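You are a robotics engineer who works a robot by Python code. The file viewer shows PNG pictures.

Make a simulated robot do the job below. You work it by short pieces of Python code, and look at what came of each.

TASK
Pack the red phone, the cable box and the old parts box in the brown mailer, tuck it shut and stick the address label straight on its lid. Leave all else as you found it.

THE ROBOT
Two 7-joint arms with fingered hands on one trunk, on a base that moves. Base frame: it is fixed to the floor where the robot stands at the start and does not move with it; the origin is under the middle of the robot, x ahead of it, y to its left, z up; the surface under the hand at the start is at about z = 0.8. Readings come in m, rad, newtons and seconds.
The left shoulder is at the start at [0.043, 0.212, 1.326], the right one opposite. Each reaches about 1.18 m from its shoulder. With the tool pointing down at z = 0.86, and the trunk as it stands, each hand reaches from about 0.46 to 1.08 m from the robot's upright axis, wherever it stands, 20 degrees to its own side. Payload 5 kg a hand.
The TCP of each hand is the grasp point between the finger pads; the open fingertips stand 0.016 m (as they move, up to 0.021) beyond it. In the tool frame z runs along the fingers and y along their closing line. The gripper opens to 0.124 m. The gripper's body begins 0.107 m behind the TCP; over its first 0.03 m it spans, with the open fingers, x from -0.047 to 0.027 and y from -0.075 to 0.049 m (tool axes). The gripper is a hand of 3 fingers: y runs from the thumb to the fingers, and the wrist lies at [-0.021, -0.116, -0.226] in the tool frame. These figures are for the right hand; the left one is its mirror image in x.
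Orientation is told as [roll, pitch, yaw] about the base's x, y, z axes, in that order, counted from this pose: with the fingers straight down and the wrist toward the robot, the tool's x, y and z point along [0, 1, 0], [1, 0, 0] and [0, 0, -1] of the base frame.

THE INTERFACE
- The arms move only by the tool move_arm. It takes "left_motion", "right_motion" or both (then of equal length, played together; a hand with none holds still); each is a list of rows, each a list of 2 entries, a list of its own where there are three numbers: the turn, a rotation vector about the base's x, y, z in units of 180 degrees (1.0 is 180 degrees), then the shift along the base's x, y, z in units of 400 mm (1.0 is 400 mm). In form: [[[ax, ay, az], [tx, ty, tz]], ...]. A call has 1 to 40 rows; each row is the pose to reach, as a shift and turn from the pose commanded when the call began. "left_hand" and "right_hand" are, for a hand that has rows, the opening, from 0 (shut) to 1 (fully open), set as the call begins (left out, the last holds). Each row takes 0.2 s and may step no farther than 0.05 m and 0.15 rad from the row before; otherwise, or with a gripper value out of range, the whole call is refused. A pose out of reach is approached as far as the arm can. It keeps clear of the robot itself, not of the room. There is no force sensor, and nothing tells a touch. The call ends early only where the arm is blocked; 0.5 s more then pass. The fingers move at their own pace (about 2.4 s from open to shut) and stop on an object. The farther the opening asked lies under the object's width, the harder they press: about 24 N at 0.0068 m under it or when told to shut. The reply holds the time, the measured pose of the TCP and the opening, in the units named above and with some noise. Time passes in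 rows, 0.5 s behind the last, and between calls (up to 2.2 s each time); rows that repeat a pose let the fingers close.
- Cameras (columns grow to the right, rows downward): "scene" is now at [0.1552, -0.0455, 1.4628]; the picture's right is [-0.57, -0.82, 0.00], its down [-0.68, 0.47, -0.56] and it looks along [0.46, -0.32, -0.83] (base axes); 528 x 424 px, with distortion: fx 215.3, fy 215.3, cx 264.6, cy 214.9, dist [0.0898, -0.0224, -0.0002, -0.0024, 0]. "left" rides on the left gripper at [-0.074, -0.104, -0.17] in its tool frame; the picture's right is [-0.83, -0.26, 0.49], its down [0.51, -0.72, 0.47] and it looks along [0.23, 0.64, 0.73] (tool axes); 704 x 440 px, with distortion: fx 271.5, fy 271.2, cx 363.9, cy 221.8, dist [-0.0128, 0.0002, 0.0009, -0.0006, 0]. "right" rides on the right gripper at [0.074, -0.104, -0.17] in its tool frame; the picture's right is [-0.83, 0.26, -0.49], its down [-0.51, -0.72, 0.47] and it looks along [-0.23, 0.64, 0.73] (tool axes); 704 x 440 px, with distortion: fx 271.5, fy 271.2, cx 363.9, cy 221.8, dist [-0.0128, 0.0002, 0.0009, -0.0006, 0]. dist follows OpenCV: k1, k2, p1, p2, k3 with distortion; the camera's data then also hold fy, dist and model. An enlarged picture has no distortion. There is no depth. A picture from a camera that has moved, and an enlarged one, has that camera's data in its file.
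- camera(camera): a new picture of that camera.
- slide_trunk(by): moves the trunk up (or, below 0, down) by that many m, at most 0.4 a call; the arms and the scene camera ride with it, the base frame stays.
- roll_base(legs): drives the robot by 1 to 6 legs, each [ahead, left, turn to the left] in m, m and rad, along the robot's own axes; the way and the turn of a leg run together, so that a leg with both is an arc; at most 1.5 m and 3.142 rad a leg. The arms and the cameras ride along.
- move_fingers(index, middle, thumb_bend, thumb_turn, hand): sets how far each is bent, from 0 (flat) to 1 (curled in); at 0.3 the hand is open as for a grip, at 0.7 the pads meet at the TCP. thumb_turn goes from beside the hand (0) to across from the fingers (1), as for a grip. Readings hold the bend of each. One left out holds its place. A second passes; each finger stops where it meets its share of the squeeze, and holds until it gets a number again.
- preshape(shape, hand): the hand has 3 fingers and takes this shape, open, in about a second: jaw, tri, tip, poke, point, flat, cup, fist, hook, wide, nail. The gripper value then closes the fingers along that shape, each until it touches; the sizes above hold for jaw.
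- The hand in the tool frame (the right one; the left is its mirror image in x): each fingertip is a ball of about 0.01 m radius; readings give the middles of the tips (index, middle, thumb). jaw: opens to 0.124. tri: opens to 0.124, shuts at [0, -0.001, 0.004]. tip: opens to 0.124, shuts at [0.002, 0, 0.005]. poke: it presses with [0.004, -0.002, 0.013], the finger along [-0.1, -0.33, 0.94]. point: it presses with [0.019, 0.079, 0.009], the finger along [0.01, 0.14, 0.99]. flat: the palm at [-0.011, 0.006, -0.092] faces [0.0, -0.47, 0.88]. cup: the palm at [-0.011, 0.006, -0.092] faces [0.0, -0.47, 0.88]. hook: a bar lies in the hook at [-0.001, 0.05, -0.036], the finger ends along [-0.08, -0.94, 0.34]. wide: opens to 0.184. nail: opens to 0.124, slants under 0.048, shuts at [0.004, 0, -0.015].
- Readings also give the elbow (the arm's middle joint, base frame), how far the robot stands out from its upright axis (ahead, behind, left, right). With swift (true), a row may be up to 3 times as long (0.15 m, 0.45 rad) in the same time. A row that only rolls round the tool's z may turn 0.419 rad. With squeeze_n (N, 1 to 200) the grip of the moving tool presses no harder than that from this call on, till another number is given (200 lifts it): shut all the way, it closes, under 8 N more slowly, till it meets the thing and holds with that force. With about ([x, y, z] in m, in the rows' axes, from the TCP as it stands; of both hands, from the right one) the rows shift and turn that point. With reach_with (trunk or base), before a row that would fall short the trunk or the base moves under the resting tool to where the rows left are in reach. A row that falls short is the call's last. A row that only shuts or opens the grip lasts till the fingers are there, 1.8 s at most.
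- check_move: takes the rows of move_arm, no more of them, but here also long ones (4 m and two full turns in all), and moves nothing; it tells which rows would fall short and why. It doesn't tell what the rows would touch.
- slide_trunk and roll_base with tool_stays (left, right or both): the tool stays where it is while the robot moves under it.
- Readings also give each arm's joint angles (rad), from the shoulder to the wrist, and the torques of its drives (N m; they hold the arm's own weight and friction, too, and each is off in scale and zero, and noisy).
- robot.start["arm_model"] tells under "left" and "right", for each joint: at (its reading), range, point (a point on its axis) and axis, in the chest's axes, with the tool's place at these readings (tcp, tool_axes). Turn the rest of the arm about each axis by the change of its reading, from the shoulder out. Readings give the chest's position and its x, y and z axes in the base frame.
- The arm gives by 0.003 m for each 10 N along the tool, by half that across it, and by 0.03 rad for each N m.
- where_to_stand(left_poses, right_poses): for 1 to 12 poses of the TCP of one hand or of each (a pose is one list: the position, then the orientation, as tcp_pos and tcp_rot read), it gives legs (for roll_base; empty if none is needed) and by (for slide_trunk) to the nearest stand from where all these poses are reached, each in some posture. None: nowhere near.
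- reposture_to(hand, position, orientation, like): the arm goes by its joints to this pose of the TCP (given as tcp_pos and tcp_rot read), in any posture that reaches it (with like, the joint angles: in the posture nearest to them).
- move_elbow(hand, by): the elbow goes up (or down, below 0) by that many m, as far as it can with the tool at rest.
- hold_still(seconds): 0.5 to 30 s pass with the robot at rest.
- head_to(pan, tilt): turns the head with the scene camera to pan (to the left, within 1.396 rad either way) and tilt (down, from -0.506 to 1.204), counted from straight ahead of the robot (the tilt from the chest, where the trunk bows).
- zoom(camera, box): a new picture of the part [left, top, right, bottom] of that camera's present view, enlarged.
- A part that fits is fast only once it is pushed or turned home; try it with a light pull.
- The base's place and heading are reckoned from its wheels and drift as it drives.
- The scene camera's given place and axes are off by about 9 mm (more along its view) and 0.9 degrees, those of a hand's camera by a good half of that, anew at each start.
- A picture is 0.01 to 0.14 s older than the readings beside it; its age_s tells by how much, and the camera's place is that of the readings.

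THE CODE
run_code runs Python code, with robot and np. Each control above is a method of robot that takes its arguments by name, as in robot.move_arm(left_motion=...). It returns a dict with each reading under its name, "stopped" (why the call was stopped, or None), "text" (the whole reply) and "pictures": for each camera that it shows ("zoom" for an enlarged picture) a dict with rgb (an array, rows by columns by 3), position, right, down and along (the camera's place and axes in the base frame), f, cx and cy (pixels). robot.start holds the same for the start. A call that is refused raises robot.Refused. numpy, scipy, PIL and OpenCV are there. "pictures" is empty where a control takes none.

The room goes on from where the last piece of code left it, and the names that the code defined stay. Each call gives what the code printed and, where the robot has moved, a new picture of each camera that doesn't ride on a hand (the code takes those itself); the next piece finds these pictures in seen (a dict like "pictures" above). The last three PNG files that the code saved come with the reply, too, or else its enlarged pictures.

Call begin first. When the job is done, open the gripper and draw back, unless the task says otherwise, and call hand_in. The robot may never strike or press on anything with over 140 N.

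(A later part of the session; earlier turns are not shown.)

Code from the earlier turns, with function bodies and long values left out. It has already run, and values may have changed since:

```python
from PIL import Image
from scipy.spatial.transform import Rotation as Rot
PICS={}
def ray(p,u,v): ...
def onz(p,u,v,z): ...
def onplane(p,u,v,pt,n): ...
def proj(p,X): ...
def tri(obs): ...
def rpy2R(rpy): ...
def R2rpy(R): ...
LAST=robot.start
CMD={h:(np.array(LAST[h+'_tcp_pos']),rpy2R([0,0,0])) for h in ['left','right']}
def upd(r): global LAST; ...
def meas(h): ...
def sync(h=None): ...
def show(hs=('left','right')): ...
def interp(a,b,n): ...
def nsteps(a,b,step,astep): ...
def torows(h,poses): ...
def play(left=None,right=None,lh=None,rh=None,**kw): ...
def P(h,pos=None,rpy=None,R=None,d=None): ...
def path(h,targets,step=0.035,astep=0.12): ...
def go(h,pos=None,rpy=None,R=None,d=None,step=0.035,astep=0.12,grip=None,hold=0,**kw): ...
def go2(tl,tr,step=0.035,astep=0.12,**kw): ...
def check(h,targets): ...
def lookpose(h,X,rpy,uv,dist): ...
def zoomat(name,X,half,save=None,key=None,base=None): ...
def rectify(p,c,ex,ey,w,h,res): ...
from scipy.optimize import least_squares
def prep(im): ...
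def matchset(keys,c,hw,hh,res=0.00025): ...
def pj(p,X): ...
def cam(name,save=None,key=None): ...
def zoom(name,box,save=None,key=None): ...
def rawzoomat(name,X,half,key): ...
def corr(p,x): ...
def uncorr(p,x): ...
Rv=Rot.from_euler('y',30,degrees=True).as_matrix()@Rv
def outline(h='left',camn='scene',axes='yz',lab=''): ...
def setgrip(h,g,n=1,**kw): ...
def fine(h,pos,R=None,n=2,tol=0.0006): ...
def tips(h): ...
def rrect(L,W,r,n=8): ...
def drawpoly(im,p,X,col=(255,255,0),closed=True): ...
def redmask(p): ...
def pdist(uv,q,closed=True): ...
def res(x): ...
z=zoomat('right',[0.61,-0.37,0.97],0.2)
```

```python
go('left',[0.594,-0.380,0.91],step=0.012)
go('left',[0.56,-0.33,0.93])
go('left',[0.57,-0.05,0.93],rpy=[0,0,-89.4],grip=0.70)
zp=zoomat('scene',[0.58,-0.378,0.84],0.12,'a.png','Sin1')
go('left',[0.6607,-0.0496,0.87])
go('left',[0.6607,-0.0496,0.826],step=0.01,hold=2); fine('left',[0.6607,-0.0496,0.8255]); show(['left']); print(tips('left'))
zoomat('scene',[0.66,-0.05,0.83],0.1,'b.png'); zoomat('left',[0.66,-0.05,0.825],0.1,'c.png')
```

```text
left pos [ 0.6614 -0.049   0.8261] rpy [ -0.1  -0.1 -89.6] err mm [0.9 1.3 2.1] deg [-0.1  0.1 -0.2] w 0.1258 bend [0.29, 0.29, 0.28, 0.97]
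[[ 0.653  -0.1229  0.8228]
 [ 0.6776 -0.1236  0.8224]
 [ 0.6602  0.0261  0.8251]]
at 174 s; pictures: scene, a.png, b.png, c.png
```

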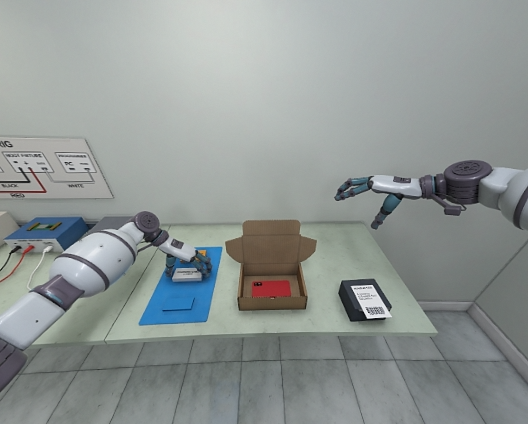

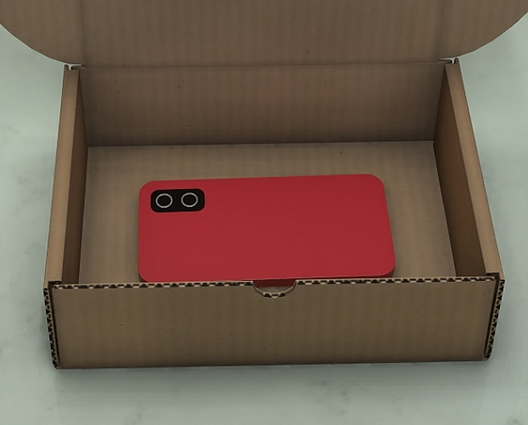

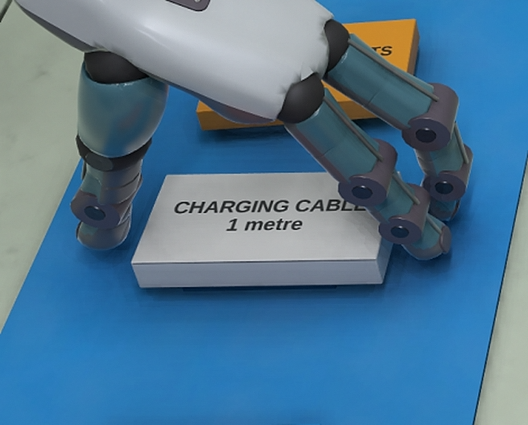

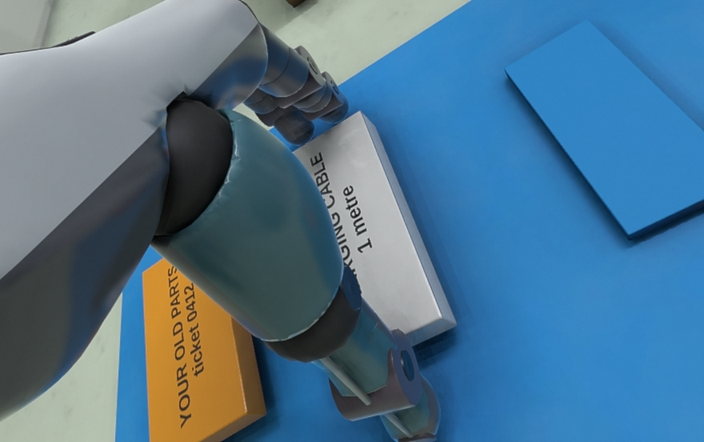

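```python
go('left',d=[0,0,-0.0015])
setgrip('left',0.0,n=4,squeeze_n=8); upd(robot.hold_still(seconds=0.5)); show(['left']); print(tips('left')); zg=meas('left')[0].copy()
go('left',d=[0,0,0.025],step=0.006,hold=2); show(['left']); print(tips('left'))
z1=zoomat('scene',[0.66,-0.05,0.85],0.1,'b.png'); z2=zoomat('left',[0.66,-0.05,0.85],0.1,'c.png')
im,_=rectify(PICS['Sin1'],[0.595,-0.378,0.811],[0,-1,0],[-1,0,0],800,500,0.0003); Image.fromarray(im).save('a.png')
```

```text
left pos [ 0.6617 -0.0505  0.8235] rpy [ -0.1  -0.1 -89.6] err mm [ 1.2 -0.2  1. ] deg [-0.1  0.1 -0.2] w 0.1063 bend [0.36, 0.36, 0.35, 0.98]
[[ 0.6532 -0.1125  0.8189]
 [ 0.6783 -0.1133  0.82  ]
 [ 0.661   0.013   0.8193]]
left pos [ 0.6601 -0.0493  0.8487] rpy [ -0.1  -0.1 -89.6] err mm [-0.4  1.   1.2] deg [-0.1  0.1 -0.2] w 0.1063 bend [0.36, 0.36, 0.35, 0.98]
[[ 0.6516 -0.1113  0.8441]
 [ 0.6767 -0.1121  0.8452]
 [ 0.6594  0.0142  0.8445]]
at 178 s; pictures: scene, b.png, c.png, a.png
```

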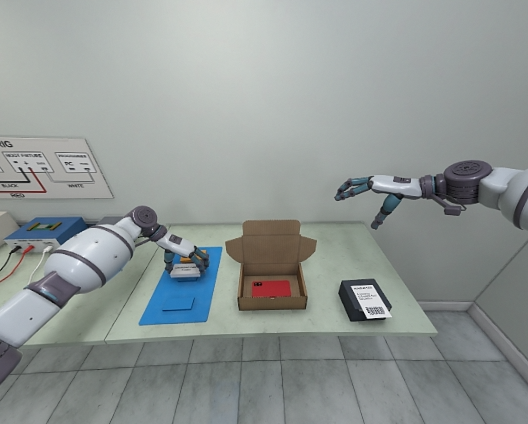

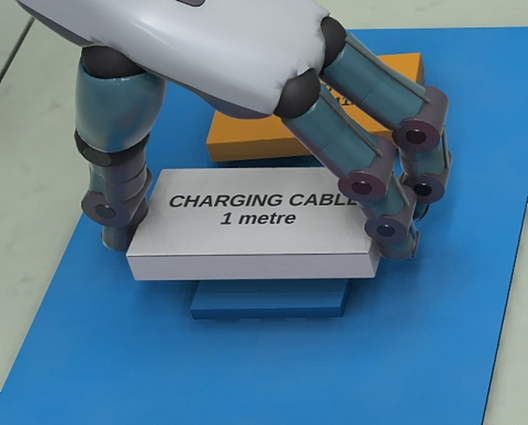

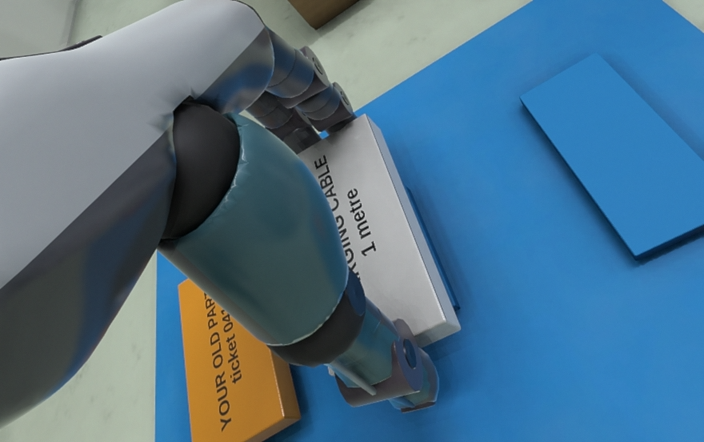

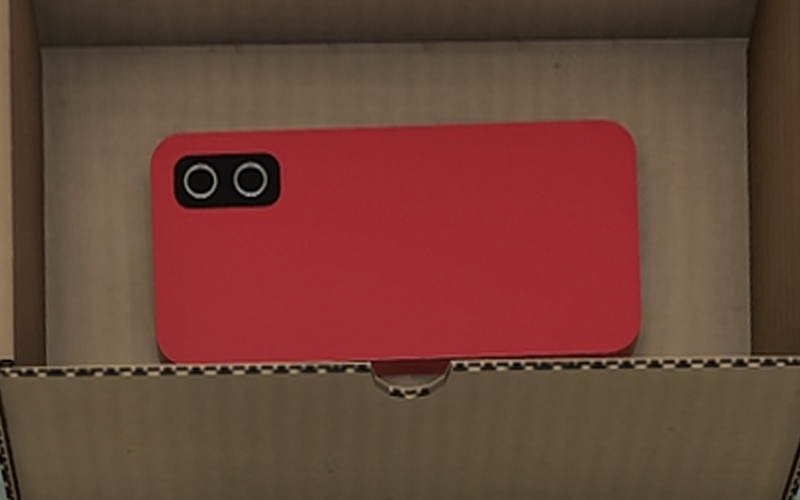

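```python
go('left',[0.65,-0.05,0.92],step=0.02); go('left',[0.575,-0.08,0.92],step=0.025)
go('left',[0.575,-0.378,0.92],rpy=[0,0,-89.1],step=0.025); go('left',[0.596,-0.379,0.90],step=0.015)
go('left',[0.596,-0.379,0.834],step=0.008,hold=2); show(['left'])
for i in range(5):
    go('left',d=[0,0,-0.002],hold=1); show(['left']); print(tips('left')[:,2])
    if meas('left')[0][2]<0.8275 or meas('left')[0][2]-CMD['left'][0][2]>0.003: break
setgrip('left',0.60,n=3); setgrip('left',0.67,n=3); show(['left'])
go('left',[0.594,-0.379,0.91],step=0.012)
go('left',[0.56,-0.33,0.93])
go('left',[0.57,-0.05,0.93],rpy=[0,0,-84.6],grip=0.66)
zp=zoomat('scene',[0.58,-0.378,0.84],0.12,'a.png','Sin2')
go('left',[0.7619,-0.0409,0.88])
go('left',[0.7619,-0.0409,0.824],step=0.01,hold=2); fine('left',[0.7619,-0.0409,0.8225]); show(['left']); print(tips('left'))
zoomat('scene',[0.76,-0.04,0.83],0.1,'b.png'); zoomat('left',[0.76,-0.04,0.825],0.1,'c.png')
```

```text
left pos [ 0.5957 -0.379   0.8356] rpy [  0.    0.1 -89. ] err mm [-0.3  0.   1.6] deg [0.1 0.  0.1] w 0.1059 bend [0.37, 0.36, 0.35, 0.98]
left pos [ 0.5951 -0.3784  0.8346] rpy [  0.    0.1 -89. ] err mm [-0.9  0.6  2.6] deg [0.1 0.  0.1] w 0.1059 bend [0.37, 0.36, 0.35, 0.98]
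[0.829  0.8291 0.8312]
left pos [ 0.596  -0.3777  0.8306] rpy [  0.    0.1 -89. ] err mm [0.  1.3 0.6] deg [0.1 0.  0.1] w 0.1059 bend [0.37, 0.36, 0.35, 0.98]
[0.825  0.8251 0.8272]
left pos [ 0.5957 -0.3775  0.8296] rpy [  0.    0.1 -89. ] err mm [-0.3  1.5  1.6] deg [0.1 0.  0.1] w 0.1059 bend [0.37, 0.36, 0.35, 0.98]
[0.824  0.8241 0.8262]
left pos [ 0.5965 -0.3758  0.8268] rpy [  0.    0.1 -89. ] err mm [0.5 3.2 0.8] deg [0.1 0.  0.1] w 0.1059 bend [0.37, 0.36, 0.35, 0.98]
[0.8212 0.8213 0.8234]
left pos [ 0.5965 -0.376   0.827 ] rpy [  0.    0.1 -89. ] err mm [0.5 3.  1. ] deg [0.1 0.  0.1] w 0.1249 bend [0.31, 0.31, 0.33, 0.97]
left pos [ 0.7615 -0.0401  0.8223] rpy [ -0.1  -0.1 -84.6] err mm [0.4 1.9 0.4] deg [-0.1  0.1  0. ] w 0.1156 bend [0.31, 0.31, 0.34, 0.97]
[[ 0.7593 -0.1088  0.8179]
 [ 0.7841 -0.1081  0.8168]
 [ 0.7542  0.0304  0.8205]]
at 203 s; pictures: scene, a.png, b.png, c.png
```

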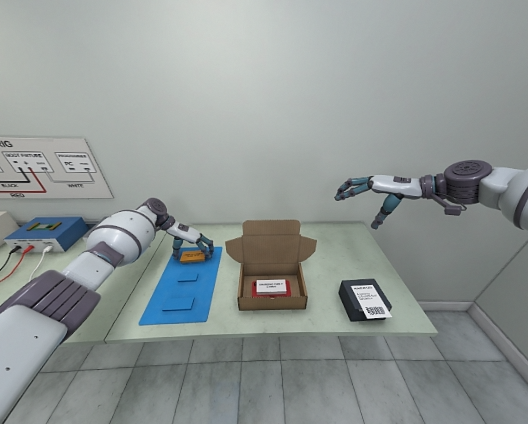

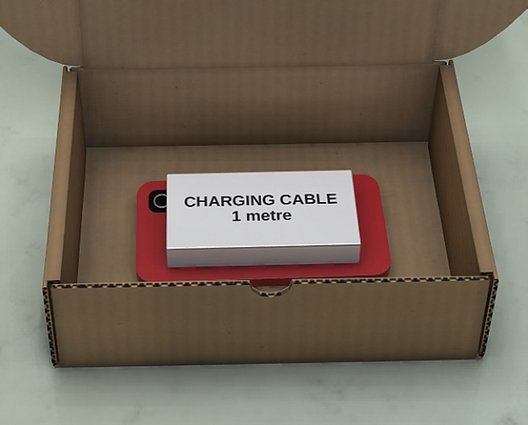

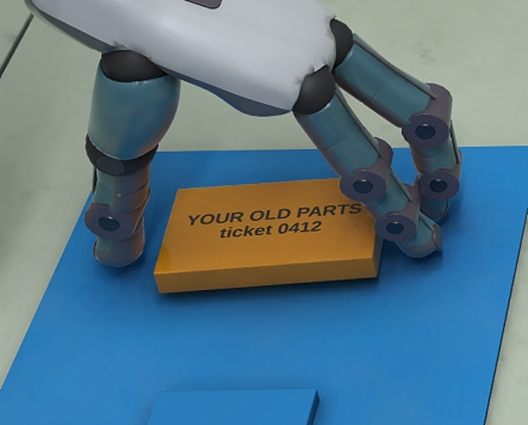

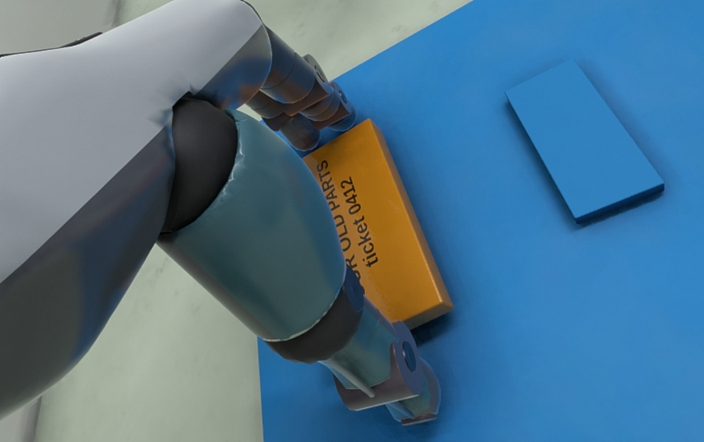

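```python
setgrip('left',0.0,n=4,squeeze_n=8); upd(robot.hold_still(seconds=0.5)); show(['left']); print(tips('left')); zg=meas('left')[0].copy()
go('left',d=[0,0,0.025],step=0.006,hold=2); show(['left']); print(tips('left'))
z1=zoomat('scene',[0.76,-0.04,0.85],0.1,'b.png'); z2=zoomat('left',[0.76,-0.04,0.85],0.1,'c.png')
print([onz(PICS['Sin2'],u,v,0.8283) for u,v in [(166,174),(352,170),(360,244),(167,248)]])
```

```text
left pos [ 0.7616 -0.0403  0.8224] rpy [ -0.1  -0.1 -84.6] err mm [0.5 1.7 0.5] deg [-0.1  0.1  0. ] w 0.1011 bend [0.35, 0.38, 0.39, 0.98]
[[ 0.7597 -0.1024  0.8166]
 [ 0.7835 -0.0986  0.8168]
 [ 0.7542  0.0147  0.8187]]
left pos [ 0.7593 -0.0399  0.8483] rpy [ -0.1  -0.2 -84.6] err mm [-1.8  2.1  1.4] deg [-0.2  0.1  0. ] w 0.0994 bend [0.35, 0.38, 0.4, 0.99]
[[ 0.7574 -0.102   0.8426]
 [ 0.7812 -0.0982  0.8428]
 [ 0.7542  0.0163  0.8441]]
[array([ 0.6211, -0.3209,  0.8283]), array([ 0.6231, -0.4314,  0.8283]), array([ 0.5718, -0.4316,  0.8283]), array([ 0.57  , -0.3227,  0.8283])]
at 207 s; pictures: scene, b.png, c.png
```

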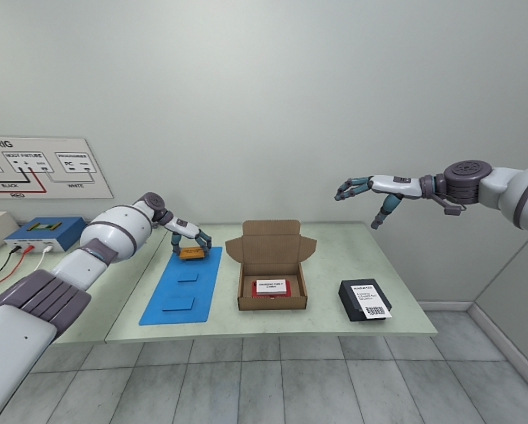

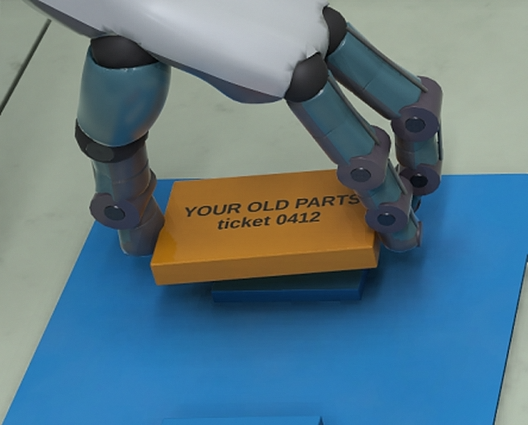

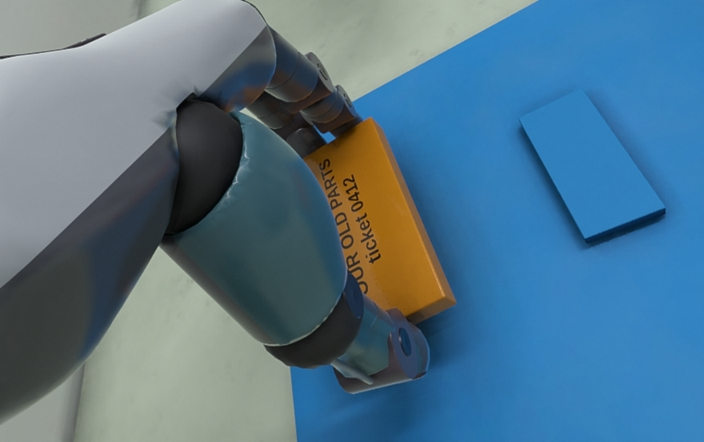

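```python
go('left',[0.74,-0.04,0.92],step=0.02); go('left',[0.575,-0.06,0.92],step=0.025)
go('left',[0.575,-0.376,0.92],rpy=[0,0,-89.1],step=0.025); go('left',[0.595,-0.376,0.90],step=0.015)
go('left',[0.595,-0.377,0.849],step=0.008,hold=2); show(['left'])
for i in range(5):
    go('left',d=[0,0,-0.002],hold=1); show(['left']); print(tips('left')[:,2])
    if meas('left')[0][2]<0.8435 or meas('left')[0][2]-CMD['left'][0][2]>0.003: break
setgrip('left',0.56,n=3); setgrip('left',0.65,n=3); show(['left'])
go('left',[0.592,-0.377,0.92],step=0.012)
go('left',[0.55,-0.30,0.95])
go('left',[0.55,-0.05,1.0])
zp=zoomat('scene',[0.58,-0.378,0.84],0.12,'a.png','Sin3'); zoomat('right',[0.60,-0.37,0.85],0.12,'c.png')
```

```text
left pos [ 0.5948 -0.3765  0.8491] rpy [ -0.1   0.  -89. ] err mm [-0.2  0.5  0.1] deg [-0.   0.1  0.1] w 0.1003 bend [0.34, 0.38, 0.41, 0.99]
left pos [ 0.5947 -0.3753  0.8473] rpy [ -0.1   0.  -89. ] err mm [-0.3  1.7  0.3] deg [-0.   0.1  0.1] w 0.1004 bend [0.34, 0.38, 0.41, 0.99]
[0.8396 0.8421 0.8427]
left pos [ 0.5932 -0.3749  0.847 ] rpy [ -0.1   0.  -89. ] err mm [-1.8  2.1  2. ] deg [-0.   0.1  0.1] w 0.1004 bend [0.34, 0.38, 0.41, 0.99]
[0.8393 0.8418 0.8424]
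left pos [ 0.5933 -0.374   0.8449] rpy [ -0.1   0.  -89. ] err mm [-1.7  3.   1.9] deg [-0.   0.1  0.1] w 0.1004 bend [0.34, 0.38, 0.41, 0.99]
[0.8372 0.8397 0.8403]
left pos [ 0.5955 -0.3751  0.8427] rpy [ -0.1  -0.1 -89. ] err mm [0.5 1.9 1.7] deg [-0.1  0.1  0.1] w 0.1004 bend [0.34, 0.38, 0.41, 0.99]
[0.8351 0.8376 0.838 ]
left pos [ 0.5955 -0.375   0.8425] rpy [ -0.1   0.  -89. ] err mm [0.5 2.  1.5] deg [-0.   0.1  0.1] w 0.1175 bend [0.31, 0.31, 0.34, 0.97]
at 226 s; pictures: scene, a.png, c.png
```

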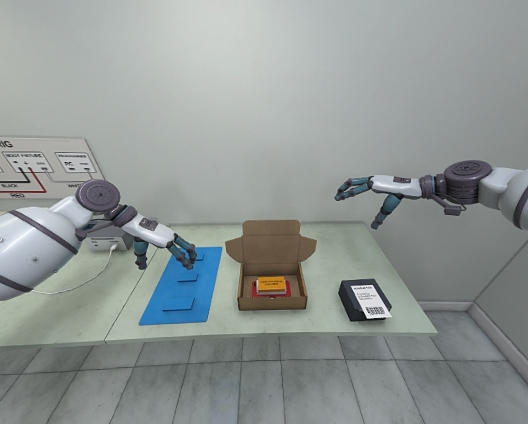

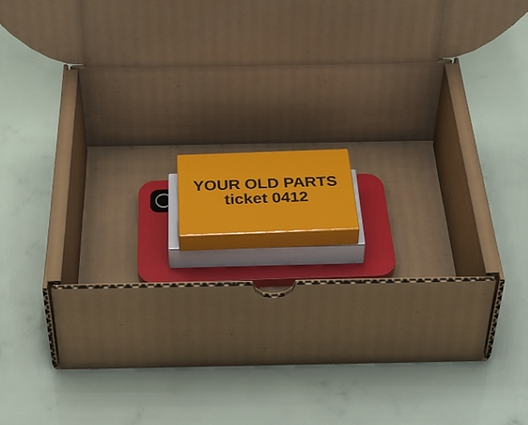

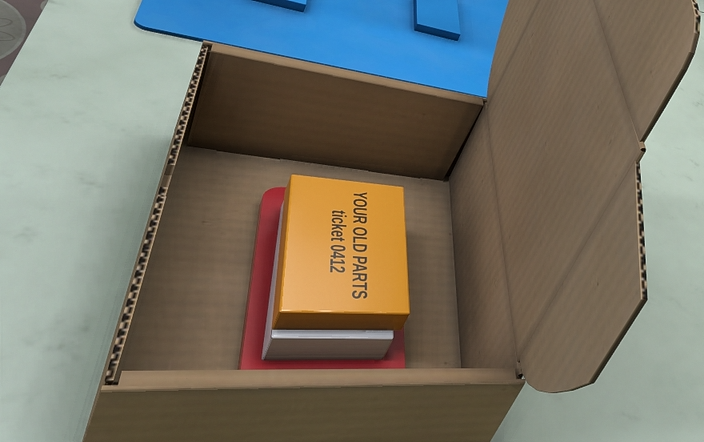

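```python
go('right',[0.55,-0.72,1.12],rpy=[0,0,20])
go('left',[0.48,-0.05,1.19],rpy=[-15,0,-80]); go('left',[0.48,-0.33,1.19],R=Rv,hold=2)
ims=[]
for sh in ['point','flat','hook','fist']:
    upd(robot.preshape(shape=sh,hand='left'))
    upd(robot.hold_still(seconds=0.8)); print(sh,LAST['left_gripper_width'],LAST['left_bend'],LAST['left_fingertips']); ims.append(outline(lab=sh))
Image.fromarray(np.vstack([np.hstack(ims[:2]),np.hstack(ims[2:])])).save('a.png')
```

```text
point 0.1191 [0.28, 1.0, 1.0, 0.87] [[-0.019, 0.077, 0.0], [0.0143, -0.008, -0.0691], [-0.0229, 0.0365, -0.0319]]
flat 0.0 [0.0, 0.0, 0.32, 0.0] [[-0.0163, 0.1189, -0.03], [0.0146, 0.1309, -0.0229], [-0.0522, 0.0685, -0.0582]]
hook 0.0399 [0.59, 0.52, 0.77, 0.13] [[-0.0111, 0.0426, -0.0205], [0.0152, 0.0464, -0.0112], [-0.0624, 0.0586, -0.0522]]
fist 0.0001 [1.0, 1.0, 0.84, 0.82] [[-0.0084, -0.0072, -0.069], [0.0142, -0.0087, -0.0706], [-0.0267, 0.0205, -0.0235]]
at 241 s; pictures: scene, a.png
```

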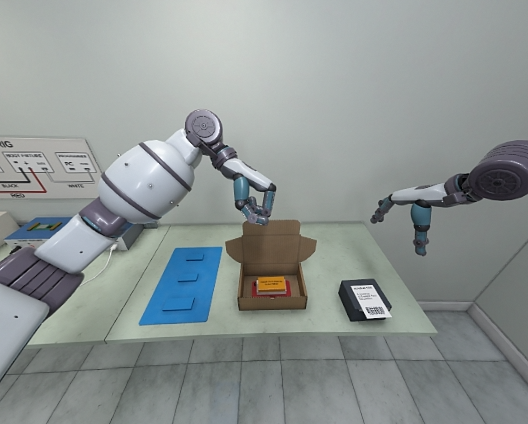

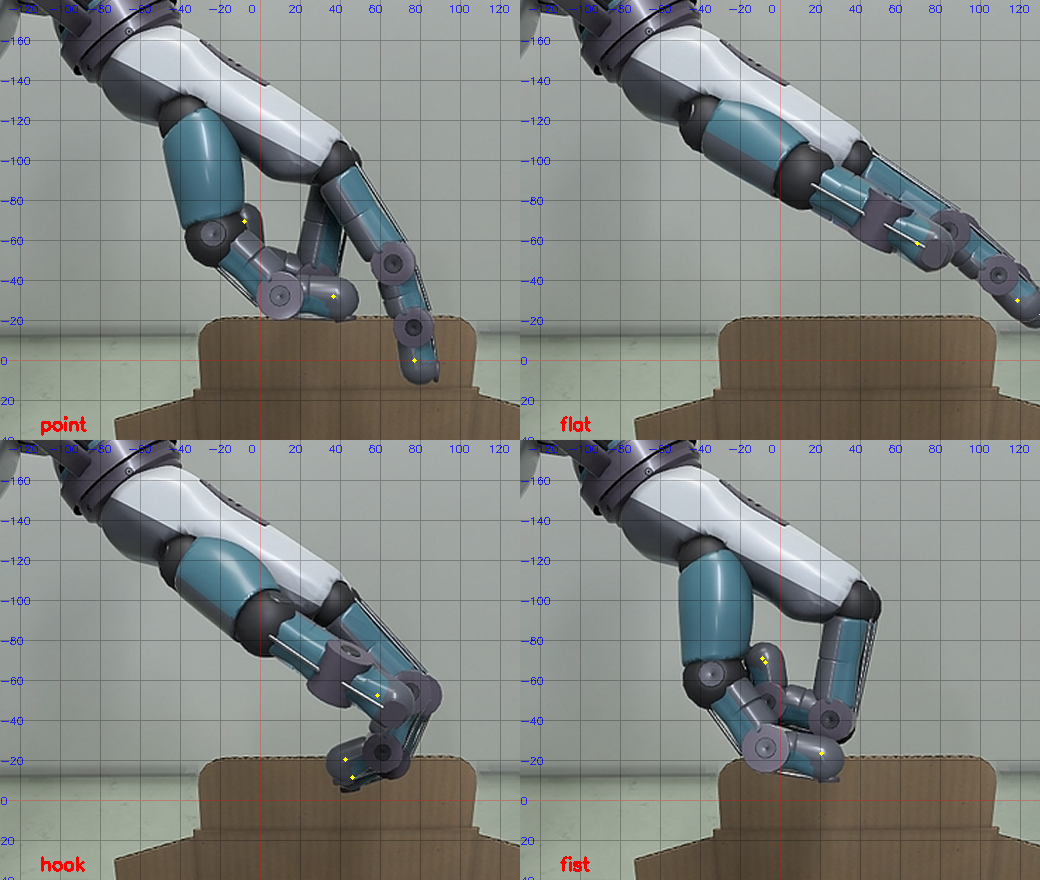

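```python
WING=np.array([[0,0.137],[0.062,0.1145],[0.062,0.061],[0.0465,0.0355],[0.034,0.019],[0.023,0.0085],[0.0115,0.0025],[0,0.002]])
FLAP=np.array([[0.1,0],[0.1,0.047],[0.0976,0.056],[0.091,0.0626],[0.082,0.065],[-0.082,0.065],[-0.091,0.0626],[-0.0976,0.056],[-0.1,0.047],[-0.1,0]])
ST=dict(x=0.593,y=-0.3777,yaw=0.9,th=90,wl=0,wr=0,fl=0)
def frames(s):
    Rz=Rot.from_euler('z',s['yaw'],degrees=True).as_matrix(); o=np.array([s['x'],s['y'],0.8]); ex,ey,ez=Rz.T
    Hh=o+ex*0.0738+ez*0.070; t=np.radians(s['th'])
    er=-ex*np.cos(t)+ez*np.sin(t); en=-ex*np.sin(t)-ez*np.cos(t)  # en: inner normal of lid
    return o,ex,ey,ez,Hh,er,en
def model(s):
    o,ex,ey,ez,Hh,er,en=frames(s); M={}
    M['top']=np.array([o+ex*a*0.075+ey*b*0.117+ez*0.072 for a,b in [(-1,1),(-1,-1),(1,-1),(1,1)]])
    M['bot']=M['top']-ez*0.072
    M['lid']=np.array([Hh+er*r+ey*b*0.105 for r,b in [(0,1),(0.145,1),(0.145,-1),(0,-1)]])
    for k,sg in [('wl',1),('wr',-1)]:
        f=np.radians(s[k]); d=sg*ey*np.cos(f)+en*np.sin(f)
        M[k]=np.array([Hh+sg*ey*0.105+d*u+er*r for u,r in WING])
    f=np.radians(s['fl']); d=er*np.cos(f)+en*np.sin(f)
    M['fl']=np.array([Hh+er*0.145+ey*b+d*v for b,v in FLAP])
    return M
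def overlay(p,s,save=None):
    im=p['rgb'].copy()
    for k,X in model(s).items(): drawpoly(im,p,X,{'top':(0,255,0),'bot':(0,160,0),'lid':(255,255,0),'wl':(0,255,255),'wr':(0,255,255),'fl':(255,0,255)}[k])
    if save: Image.fromarray(im).save(save)
    return im
def fitstate(obs,free,s0=None):
    s0=dict(s0 or ST)
    def mk(x): s=dict(s0); s.update({k:float(v) for k,v in zip(free,x)}); return s
    def res(x):
        M=model(mk(x)); out=[]
        for p,part,i,u,v in obs:
            if i is None: out.append(pdist(proj(p,M[part]),np.array([u,v],float)))
            else: out+=list(proj(p,M[part][i])[0]-[u,v])
        return np.array(out)
    r=least_squares(res,[s0[k] for k in free],x_scale=[0.001 if k in 'xy' else 1 for k in free]); s=mk(r.x)
    print({k:round(v,4) for k,v in s.items()},'rms',np.sqrt((r.fun**2).mean()).round(2)); return s
overlay(PICS['Smb'],ST,'a.png'); overlay(PICS['Rm1z'],ST,'b.png'); overlay(PICS['Lm1z'],ST,'c.png')
upd(robot.preshape(shape='jaw',hand='left'))
IDX={'left':np.array([-0.009,0.0712,0.0038]),'right':np.array([0.009,0.0712,0.0038])}
def at(pt,off,rpy=None,R=None):
    R=rpy2R(np.radians(rpy)) if R is None else R
    return (np.array(pt,float)-R@off,R)
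def wingpt(s,k,phi,u=0.045,r=0.09,gap=0.0125):
    o,ex,ey,ez,Hh,er,en=frames(s); sg=1 if k=='wl' else -1; f=np.radians(phi)
    d=sg*ey*np.cos(f)+en*np.sin(f); n=sg*ey*np.sin(f)-en*np.cos(f)
    return Hh+sg*ey*0.105+d*u+er*r+n*gap
tg=[P('left',[0.52,-0.05,1.12],rpy=[-30,0,-30]),at([0.71,-0.14,1.0],IDX['left'],[-60,0,0])]+[at(wingpt(ST,'wl',f),IDX['left'],[-60,0,0]) for f in [-20,0,45,90,135]]
check('left',tg)
```

```text
every row is in reach
left fingertips at the last pose, as now bent (base frame): [[0.621, -0.295, 0.961], [0.619, -0.283, 0.939], [0.484, -0.29, 0.956]]
at 242 s; pictures: scene, a.png, b.png, c.png
```

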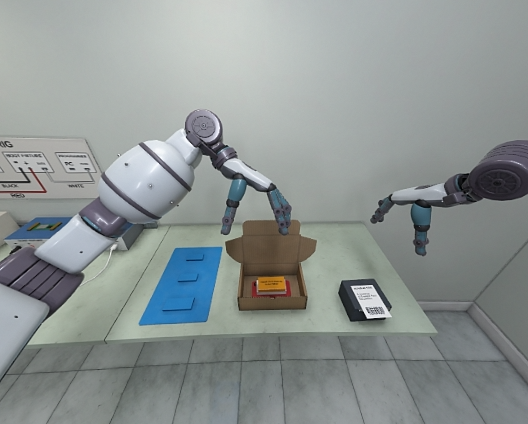

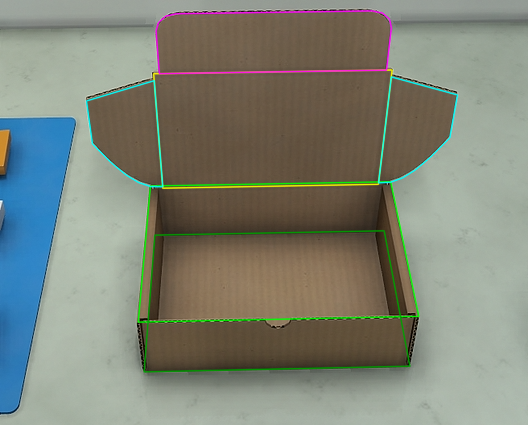

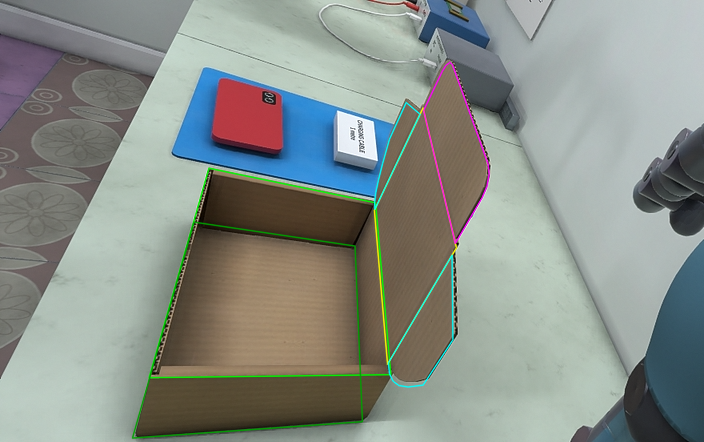

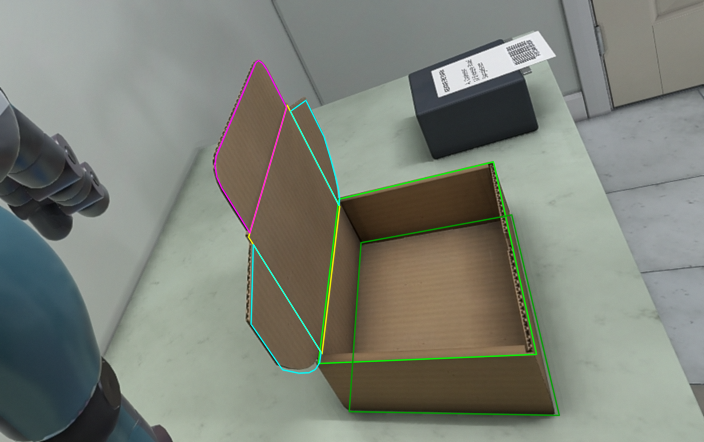

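```python
VIEWR=lookpose('right',[0.61,-0.37,0.93],[0,-30,60],(200,230),0.5)
go('right',VIEWR[0],R=VIEWR[1])
RL=[-60,0,0]
play(left=path('left',[P('left',[0.50,-0.08,1.14],rpy=[-30,0,-45]),at([0.72,-0.12,1.0],IDX['left'],RL),at([0.71,-0.19,0.96],IDX['left'],RL)]))
play(left=path('left',[at(wingpt(ST,'wl',-15,r=0.085),IDX['left'],RL)],step=0.01)); show(['left']); print(tips('left'),LAST['left_elbow'])
play(left=path('left',[at(wingpt(ST,'wl',f,r=0.085),IDX['left'],RL) for f in range(-10,36,5)],step=0.01)); show(['left'])
def look(s=None,left=False,half=0.17):
    s=s or ST; c=[s['x']+0.02,s['y'],0.94]
    V={'S':zoomat('scene',c,half),'R':zoomat('right',c,half+0.02)}
    if left: V['L']=zoomat('left',c,half+0.02)
    for k,f in zip(V,['a.png','b.png','c.png']): overlay(V[k],s,f)
    return V
V=look(dict(ST,wl=35))
```

```text
left pos [ 0.6159 -0.2219  0.9517] rpy [-59.9   0.    0.1] err mm [-1.1  1.3  2.6] deg [0.1 0.  0.1] w 0.123 bend [0.31, 0.3, 0.3, 0.97]
[[ 0.6859 -0.2307  0.957 ]
 [ 0.6878 -0.2186  0.9359]
 [ 0.5442 -0.224   0.9513]] [0.1259, 0.2205, 1.0588]
left pos [ 0.579  -0.218   0.9494] rpy [-60.1   0.    0.1] err mm [1.3 2.  0.3] deg [-0.1 -0.   0.1] w 0.1229 bend [0.31, 0.3, 0.3, 0.97]
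at 252 s; pictures: scene, a.png, b.png
```

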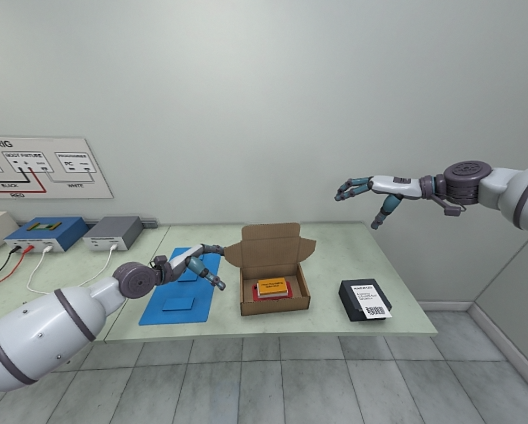

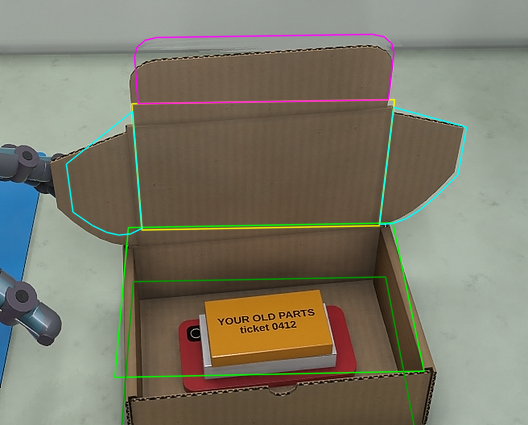

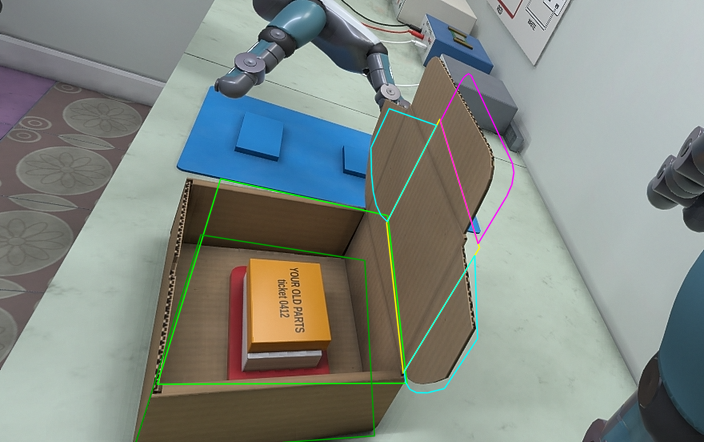

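```python
V1=V
go('left',d=[0.03,0.01,0],step=0.01); go('left',d=[0,0.07,0.03],hold=2)
V=look(left=True)
for k,f in zip(V,['a.png','b.png','c.png']): Image.fromarray(V[k]['rgb']).save(f)
```

```text
at 255 s; pictures: scene, a.png, b.png, c.png
```

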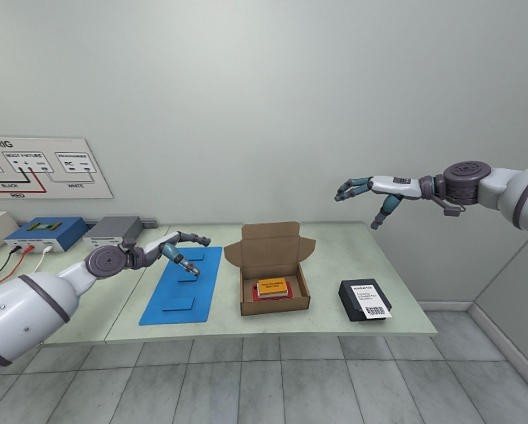

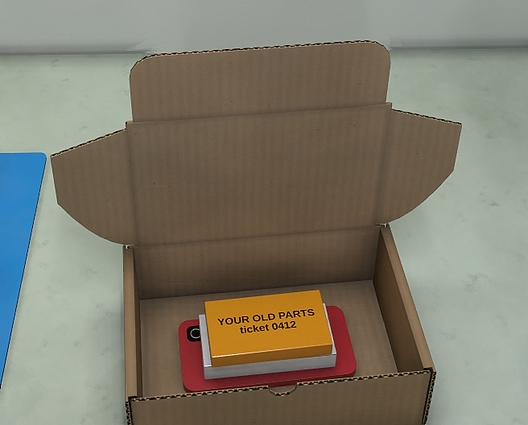

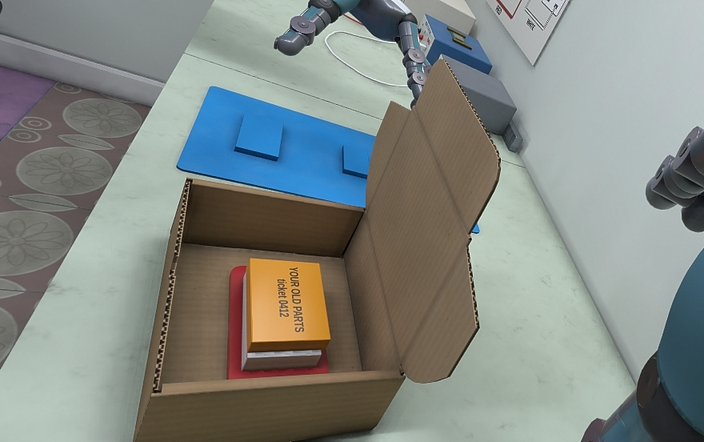

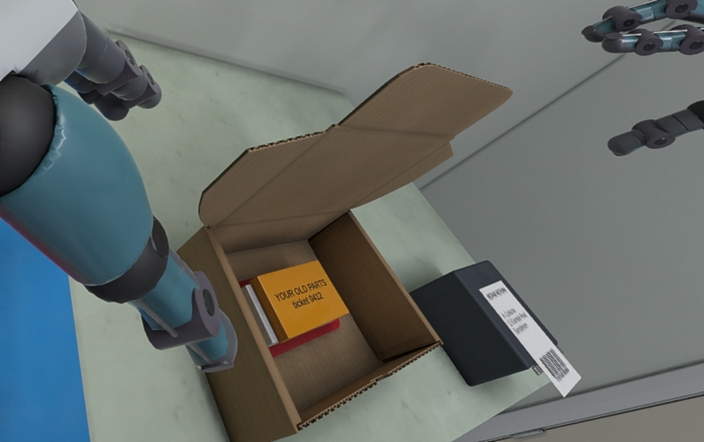

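```python
S_,R_,L_=V['S'],V['R'],V['L']
obs=[(S_,'top',0,126,398),(S_,'top',1,436,369),(S_,'top',3,123,247),(S_,'top',2,389,225),(S_,'lid',1,127,123),(S_,'lid',2,392,103),(S_,'wl',1,51,157),(S_,'wl',2,58,204),(S_,'wr',1,461,123),(S_,'wr',2,454,172),(S_,'fl',None,260,47),
(R_,'top',0,187,179),(R_,'top',1,152,394),(R_,'top',2,405,374),(R_,'lid',2,470,238),(R_,'lid',1,412,108),(R_,'wl',1,391,101),(R_,'wr',1,479,327),(R_,'wr',2,449,377),(R_,'fl',None,470,105),
(L_,'wl',1,246,150),(L_,'wl',2,203,191),(L_,'lid',1,334,127),(L_,'top',1,441,343),(L_,'top',0,299,430)]
ST=fitstate(obs,['x','y','yaw','th','wl','wr','fl'])
S_,R_=V1['S'],V1['R']
obs=[(S_,'lid',1,126,126),(S_,'lid',2,391,106),(S_,'wl',1,52,162),(S_,'wl',2,58,209),(S_,'wr',1,462,126),(S_,'fl',None,260,52),(R_,'lid',2,465,236),(R_,'wr',1,475,326),(R_,'wl',1,383,100),(R_,'fl',None,466,105)]
fitstate(obs,['th','wl','wr','fl'])
```

```text
{'x': 0.5824, 'y': -0.3812, 'yaw': 6.0022, 'th': 87.9091, 'wl': -0.2341, 'wr': -2.9557, 'fl': -3.4162} rms 2.49
{'x': 0.5824, 'y': -0.3812, 'yaw': 6.0022, 'th': 86.7947, 'wl': 4.2309, 'wr': -2.2897, 'fl': -1.763} rms 2.99
at 255 s; pictures: none, as the robot has not moved
```

```python
def traypose(s,side,tilt=25,back=0.0,inn=0.092,z=0.04):
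    o,ex,ey,ez,Hh,er,en=frames(s); sg=1 if side=='left' else -1
    R=rpy2R(np.radians([-sg*(90-tilt),0,s['yaw']]))
    return (o+sg*ey*inn+ez*z-R@np.array([0,0,-0.004+back]),R)
upd(robot.preshape(shape='wide',hand='left'))
tg=[traypose(ST,'left',back=0.12),traypose(ST,'left',back=0.05),traypose(ST,'left')]
print(tg[0][0],tg[2][0]); check('left',tg)
play(left=path('left',tg[:1],step=0.02),lh=1.0); play(left=path('left',tg[1:2],step=0.015)); show(['left']); print(tips('left'),LAST['left_elbow'])
cam('left','c.png'); zoomat('scene',[0.58,-0.25,0.87],0.17,'a.png')
```

```text
[ 0.5618 -0.1852  0.889 ] [ 0.5732 -0.2933  0.8383]
every row is in reach
left fingertips at the last pose, as now bent (base frame): [[0.672, -0.269, 0.854], [0.671, -0.26, 0.832], [0.47, -0.286, 0.846]]
left pos [ 0.5706 -0.2457  0.8596] rpy [-65.1   0.3   6.2] err mm [2.1 2.6 0.2] deg [-0.1  0.3  0.2] w 0.1834 bend [0.14, 0.16, 0.0, 1.0]
[[ 0.6708 -0.2202  0.8742]
 [ 0.6699 -0.2117  0.8519]
 [ 0.466  -0.239   0.8692]] [0.0659, 0.1978, 1.0016]
at 259 s; pictures: scene, c.png, a.png
```

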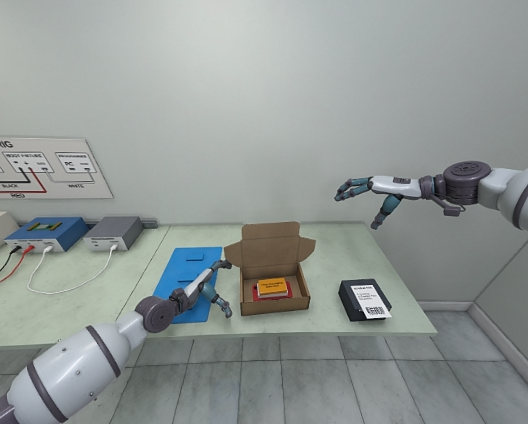

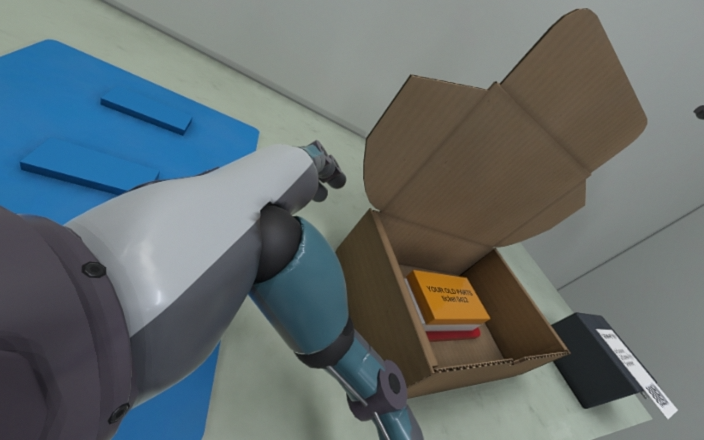

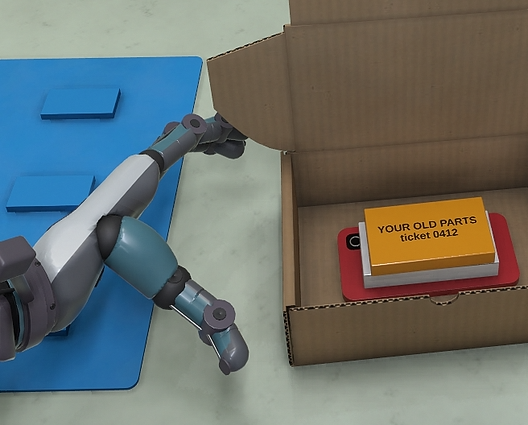

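```python
play(left=path('left',tg[2:],step=0.012)); fine('left',tg[2][0])
setgrip('left',0.86,n=2); setgrip('left',0.0,n=4,squeeze_n=14); upd(robot.hold_still(seconds=0.6)); show(['left']); print(tips('left'),LAST['left_elbow'])
V=look(left=True)
```

```text
left pos [ 0.5738 -0.2928  0.838 ] rpy [-65.    0.3   6.2] err mm [1.7 0.7 2.4] deg [-0.   0.3  0.2] w 0.167 bend [0.22, 0.22, 0.0, 1.0]
[[ 0.6626 -0.2784  0.8486]
 [ 0.6617 -0.2683  0.8264]
 [ 0.4829 -0.2946  0.8417]] [0.0708, 0.1563, 0.9633]
at 265 s; pictures: scene, a.png, b.png, c.png
```

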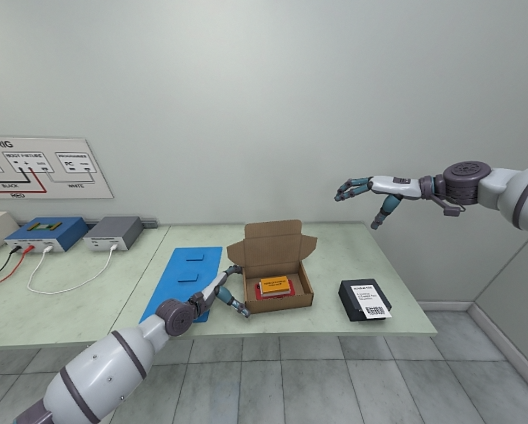

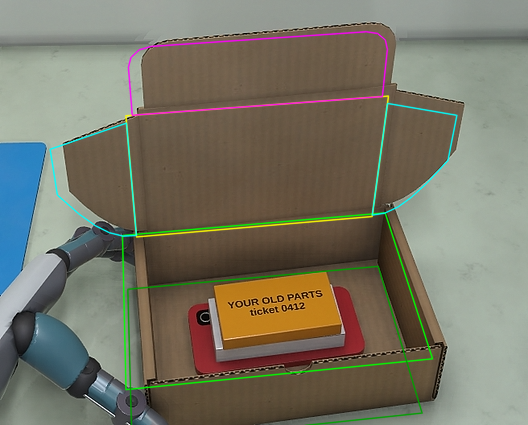

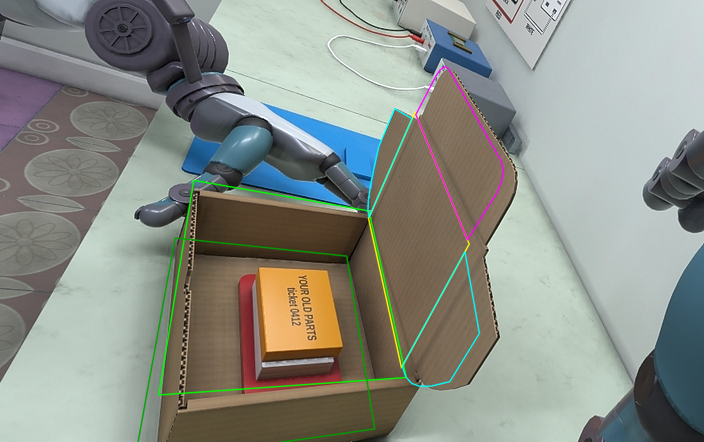

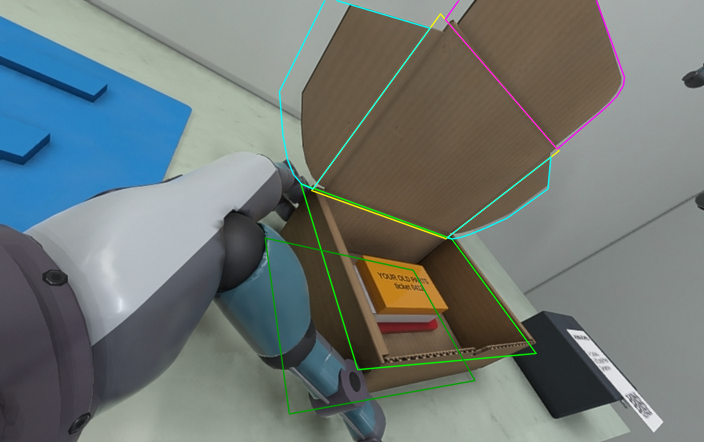

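```python
S_,R_,L_=V['S'],V['R'],V['L']
obs=[(S_,'top',0,147,381),(S_,'top',1,446,343),(S_,'top',3,134,233),(S_,'top',2,395,205),(S_,'lid',1,137,111),(S_,'lid',2,396,84),(S_,'wl',1,63,144),(S_,'wl',2,70,191),(S_,'wr',1,464,103),(S_,'wr',2,457,151),(S_,'fl',None,260,33),
(R_,'top',0,194,191),(R_,'top',1,179,409),(R_,'top',2,421,386),(R_,'lid',2,488,248),(R_,'wr',1,499,336),(R_,'wr',2,469,387),(R_,'fl',None,482,112),
(L_,'wl',2,302,93),(L_,'lid',1,451,19),(L_,'top',1,534,343),(L_,'top',0,384,363)]
ST=fitstate(obs,['x','y','yaw','th','wl','wr','fl'])
print(model(ST)['top'],tips('left'))
zoomat('left',tips('left')[0],0.04,'a.png'); zoomat('scene',tips('left')[2]+[0.01,0,0],0.05,'b.png'); zoomat('scene',tips('left')[0],0.05,'c.png')
```

```text
{'x': 0.5898, 'y': -0.3933, 'yaw': 8.2372, 'th': 88.568, 'wl': -3.1448, 'wr': -2.2066, 'fl': -3.8431} rms 2.98
[[ 0.4989 -0.2883  0.872 ]
 [ 0.5324 -0.5199  0.872 ]
 [ 0.6808 -0.4984  0.872 ]
 [ 0.6473 -0.2668  0.872 ]] [[ 0.6626 -0.2784  0.8486]
 [ 0.6617 -0.2683  0.8264]
 [ 0.4829 -0.2946  0.8417]]
at 265 s; pictures: a.png, b.png, c.png
```

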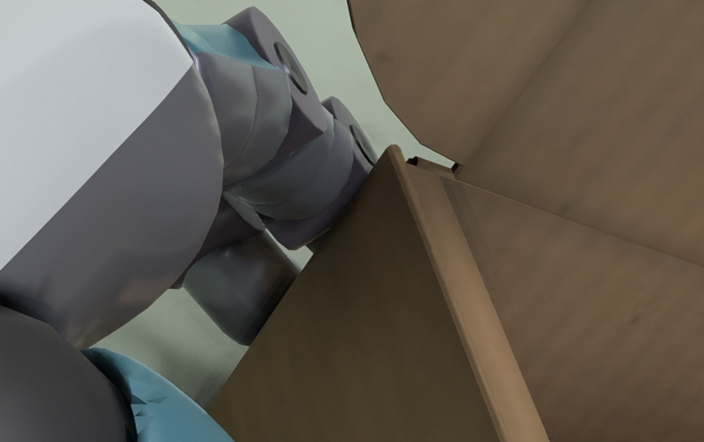

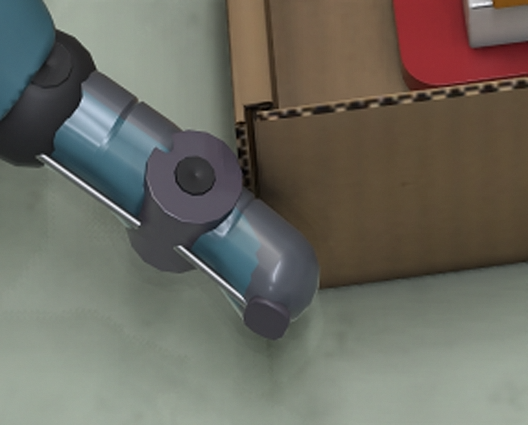

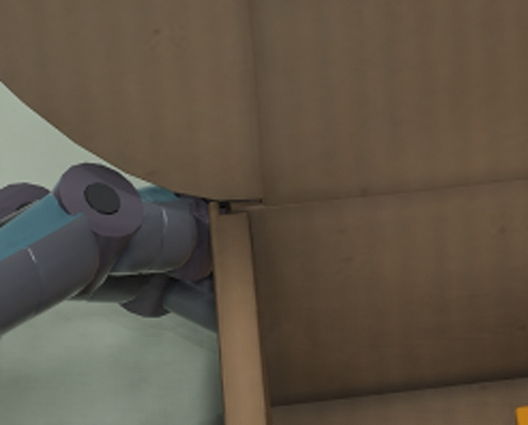

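```python
def flappt(s,psi,v=0.048,b=0.0,gap=0.0):
    o,ex,ey,ez,Hh,er,en=frames(s); f=np.radians(psi); d=er*np.cos(f)+en*np.sin(f); n=er*np.sin(f)-en*np.cos(f)
    return Hh+er*0.145+ey*b+d*v+n*gap
TIPC=np.array([0,0,0.005])
def flappose(s,psi,beta,v=0.048,b=0.0): return at(flappt(s,psi,v,b),TIPC,[0,-beta,s['yaw']])
sw=[flappose(ST,ps,be) for ps,be in [(-3,0),(10,15),(30,35),(50,50),(70,62),(90,72),(105,80)]]
for p,R in sw: print(p,'wrist',p+R@[-0.021,-0.116,-0.226],'cam',p+R@[0.074,-0.104,-0.17])
print('left wrist',meas('left')[0]+meas('left')[1]@[0.021,-0.116,-0.226],'left cam',cam('left')['position'])
pre=(sw[0][0]+[0,0,0.07],sw[0][1])
check('right',[P('right',[0.62,-0.55,1.17],rpy=[0,-10,30]),pre]+sw)
```

```text
[ 0.6606 -0.3831  1.0679] wrist [ 0.5488 -0.4205  1.2939] cam [ 0.5471 -0.3248  1.2379]
[ 0.6486 -0.3848  1.0668] wrist [ 0.4828 -0.4301  1.2551] cam [ 0.495  -0.3323  1.2041]
[ 0.6317 -0.3873  1.06  ] wrist [ 0.4124 -0.4403  1.1786] cam [ 0.4403 -0.3402  1.1396]
[ 0.6184 -0.3892  1.0481] wrist [ 0.3762 -0.4455  1.1045] cam [ 0.4127 -0.3442  1.0777]
[ 0.6099 -0.3904  1.0326] wrist [ 0.3615 -0.4476  1.0363] cam [ 0.4024 -0.3457  1.0206]
[ 0.6071 -0.3908  1.0153] wrist [ 0.3619 -0.4476  0.9748] cam [ 0.4047 -0.3454  0.9689]
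[ 0.6089 -0.3906  1.0022] wrist [ 0.3717 -0.4461  0.9273] cam [ 0.4147 -0.3439  0.9293]
left wrist [ 0.4359 -0.0928  0.9153] left cam [ 0.4524 -0.1758  0.9789]
right hand would fall short: row 7, 8, 9 (row 7: joint 1, 2 at its end (1 is at the shoulder); short by 0.009 m and 0.105 rad; another posture of the arm reaches the last pose; with reach_with the robot looks for a place from which the rows are in reach)
right fingertips at the last pose, as now bent (base frame): [[0.624, -0.38, 1.072], [0.629, -0.404, 1.073], [0.599, -0.392, 0.931]]
at 265 s; pictures: scene
```

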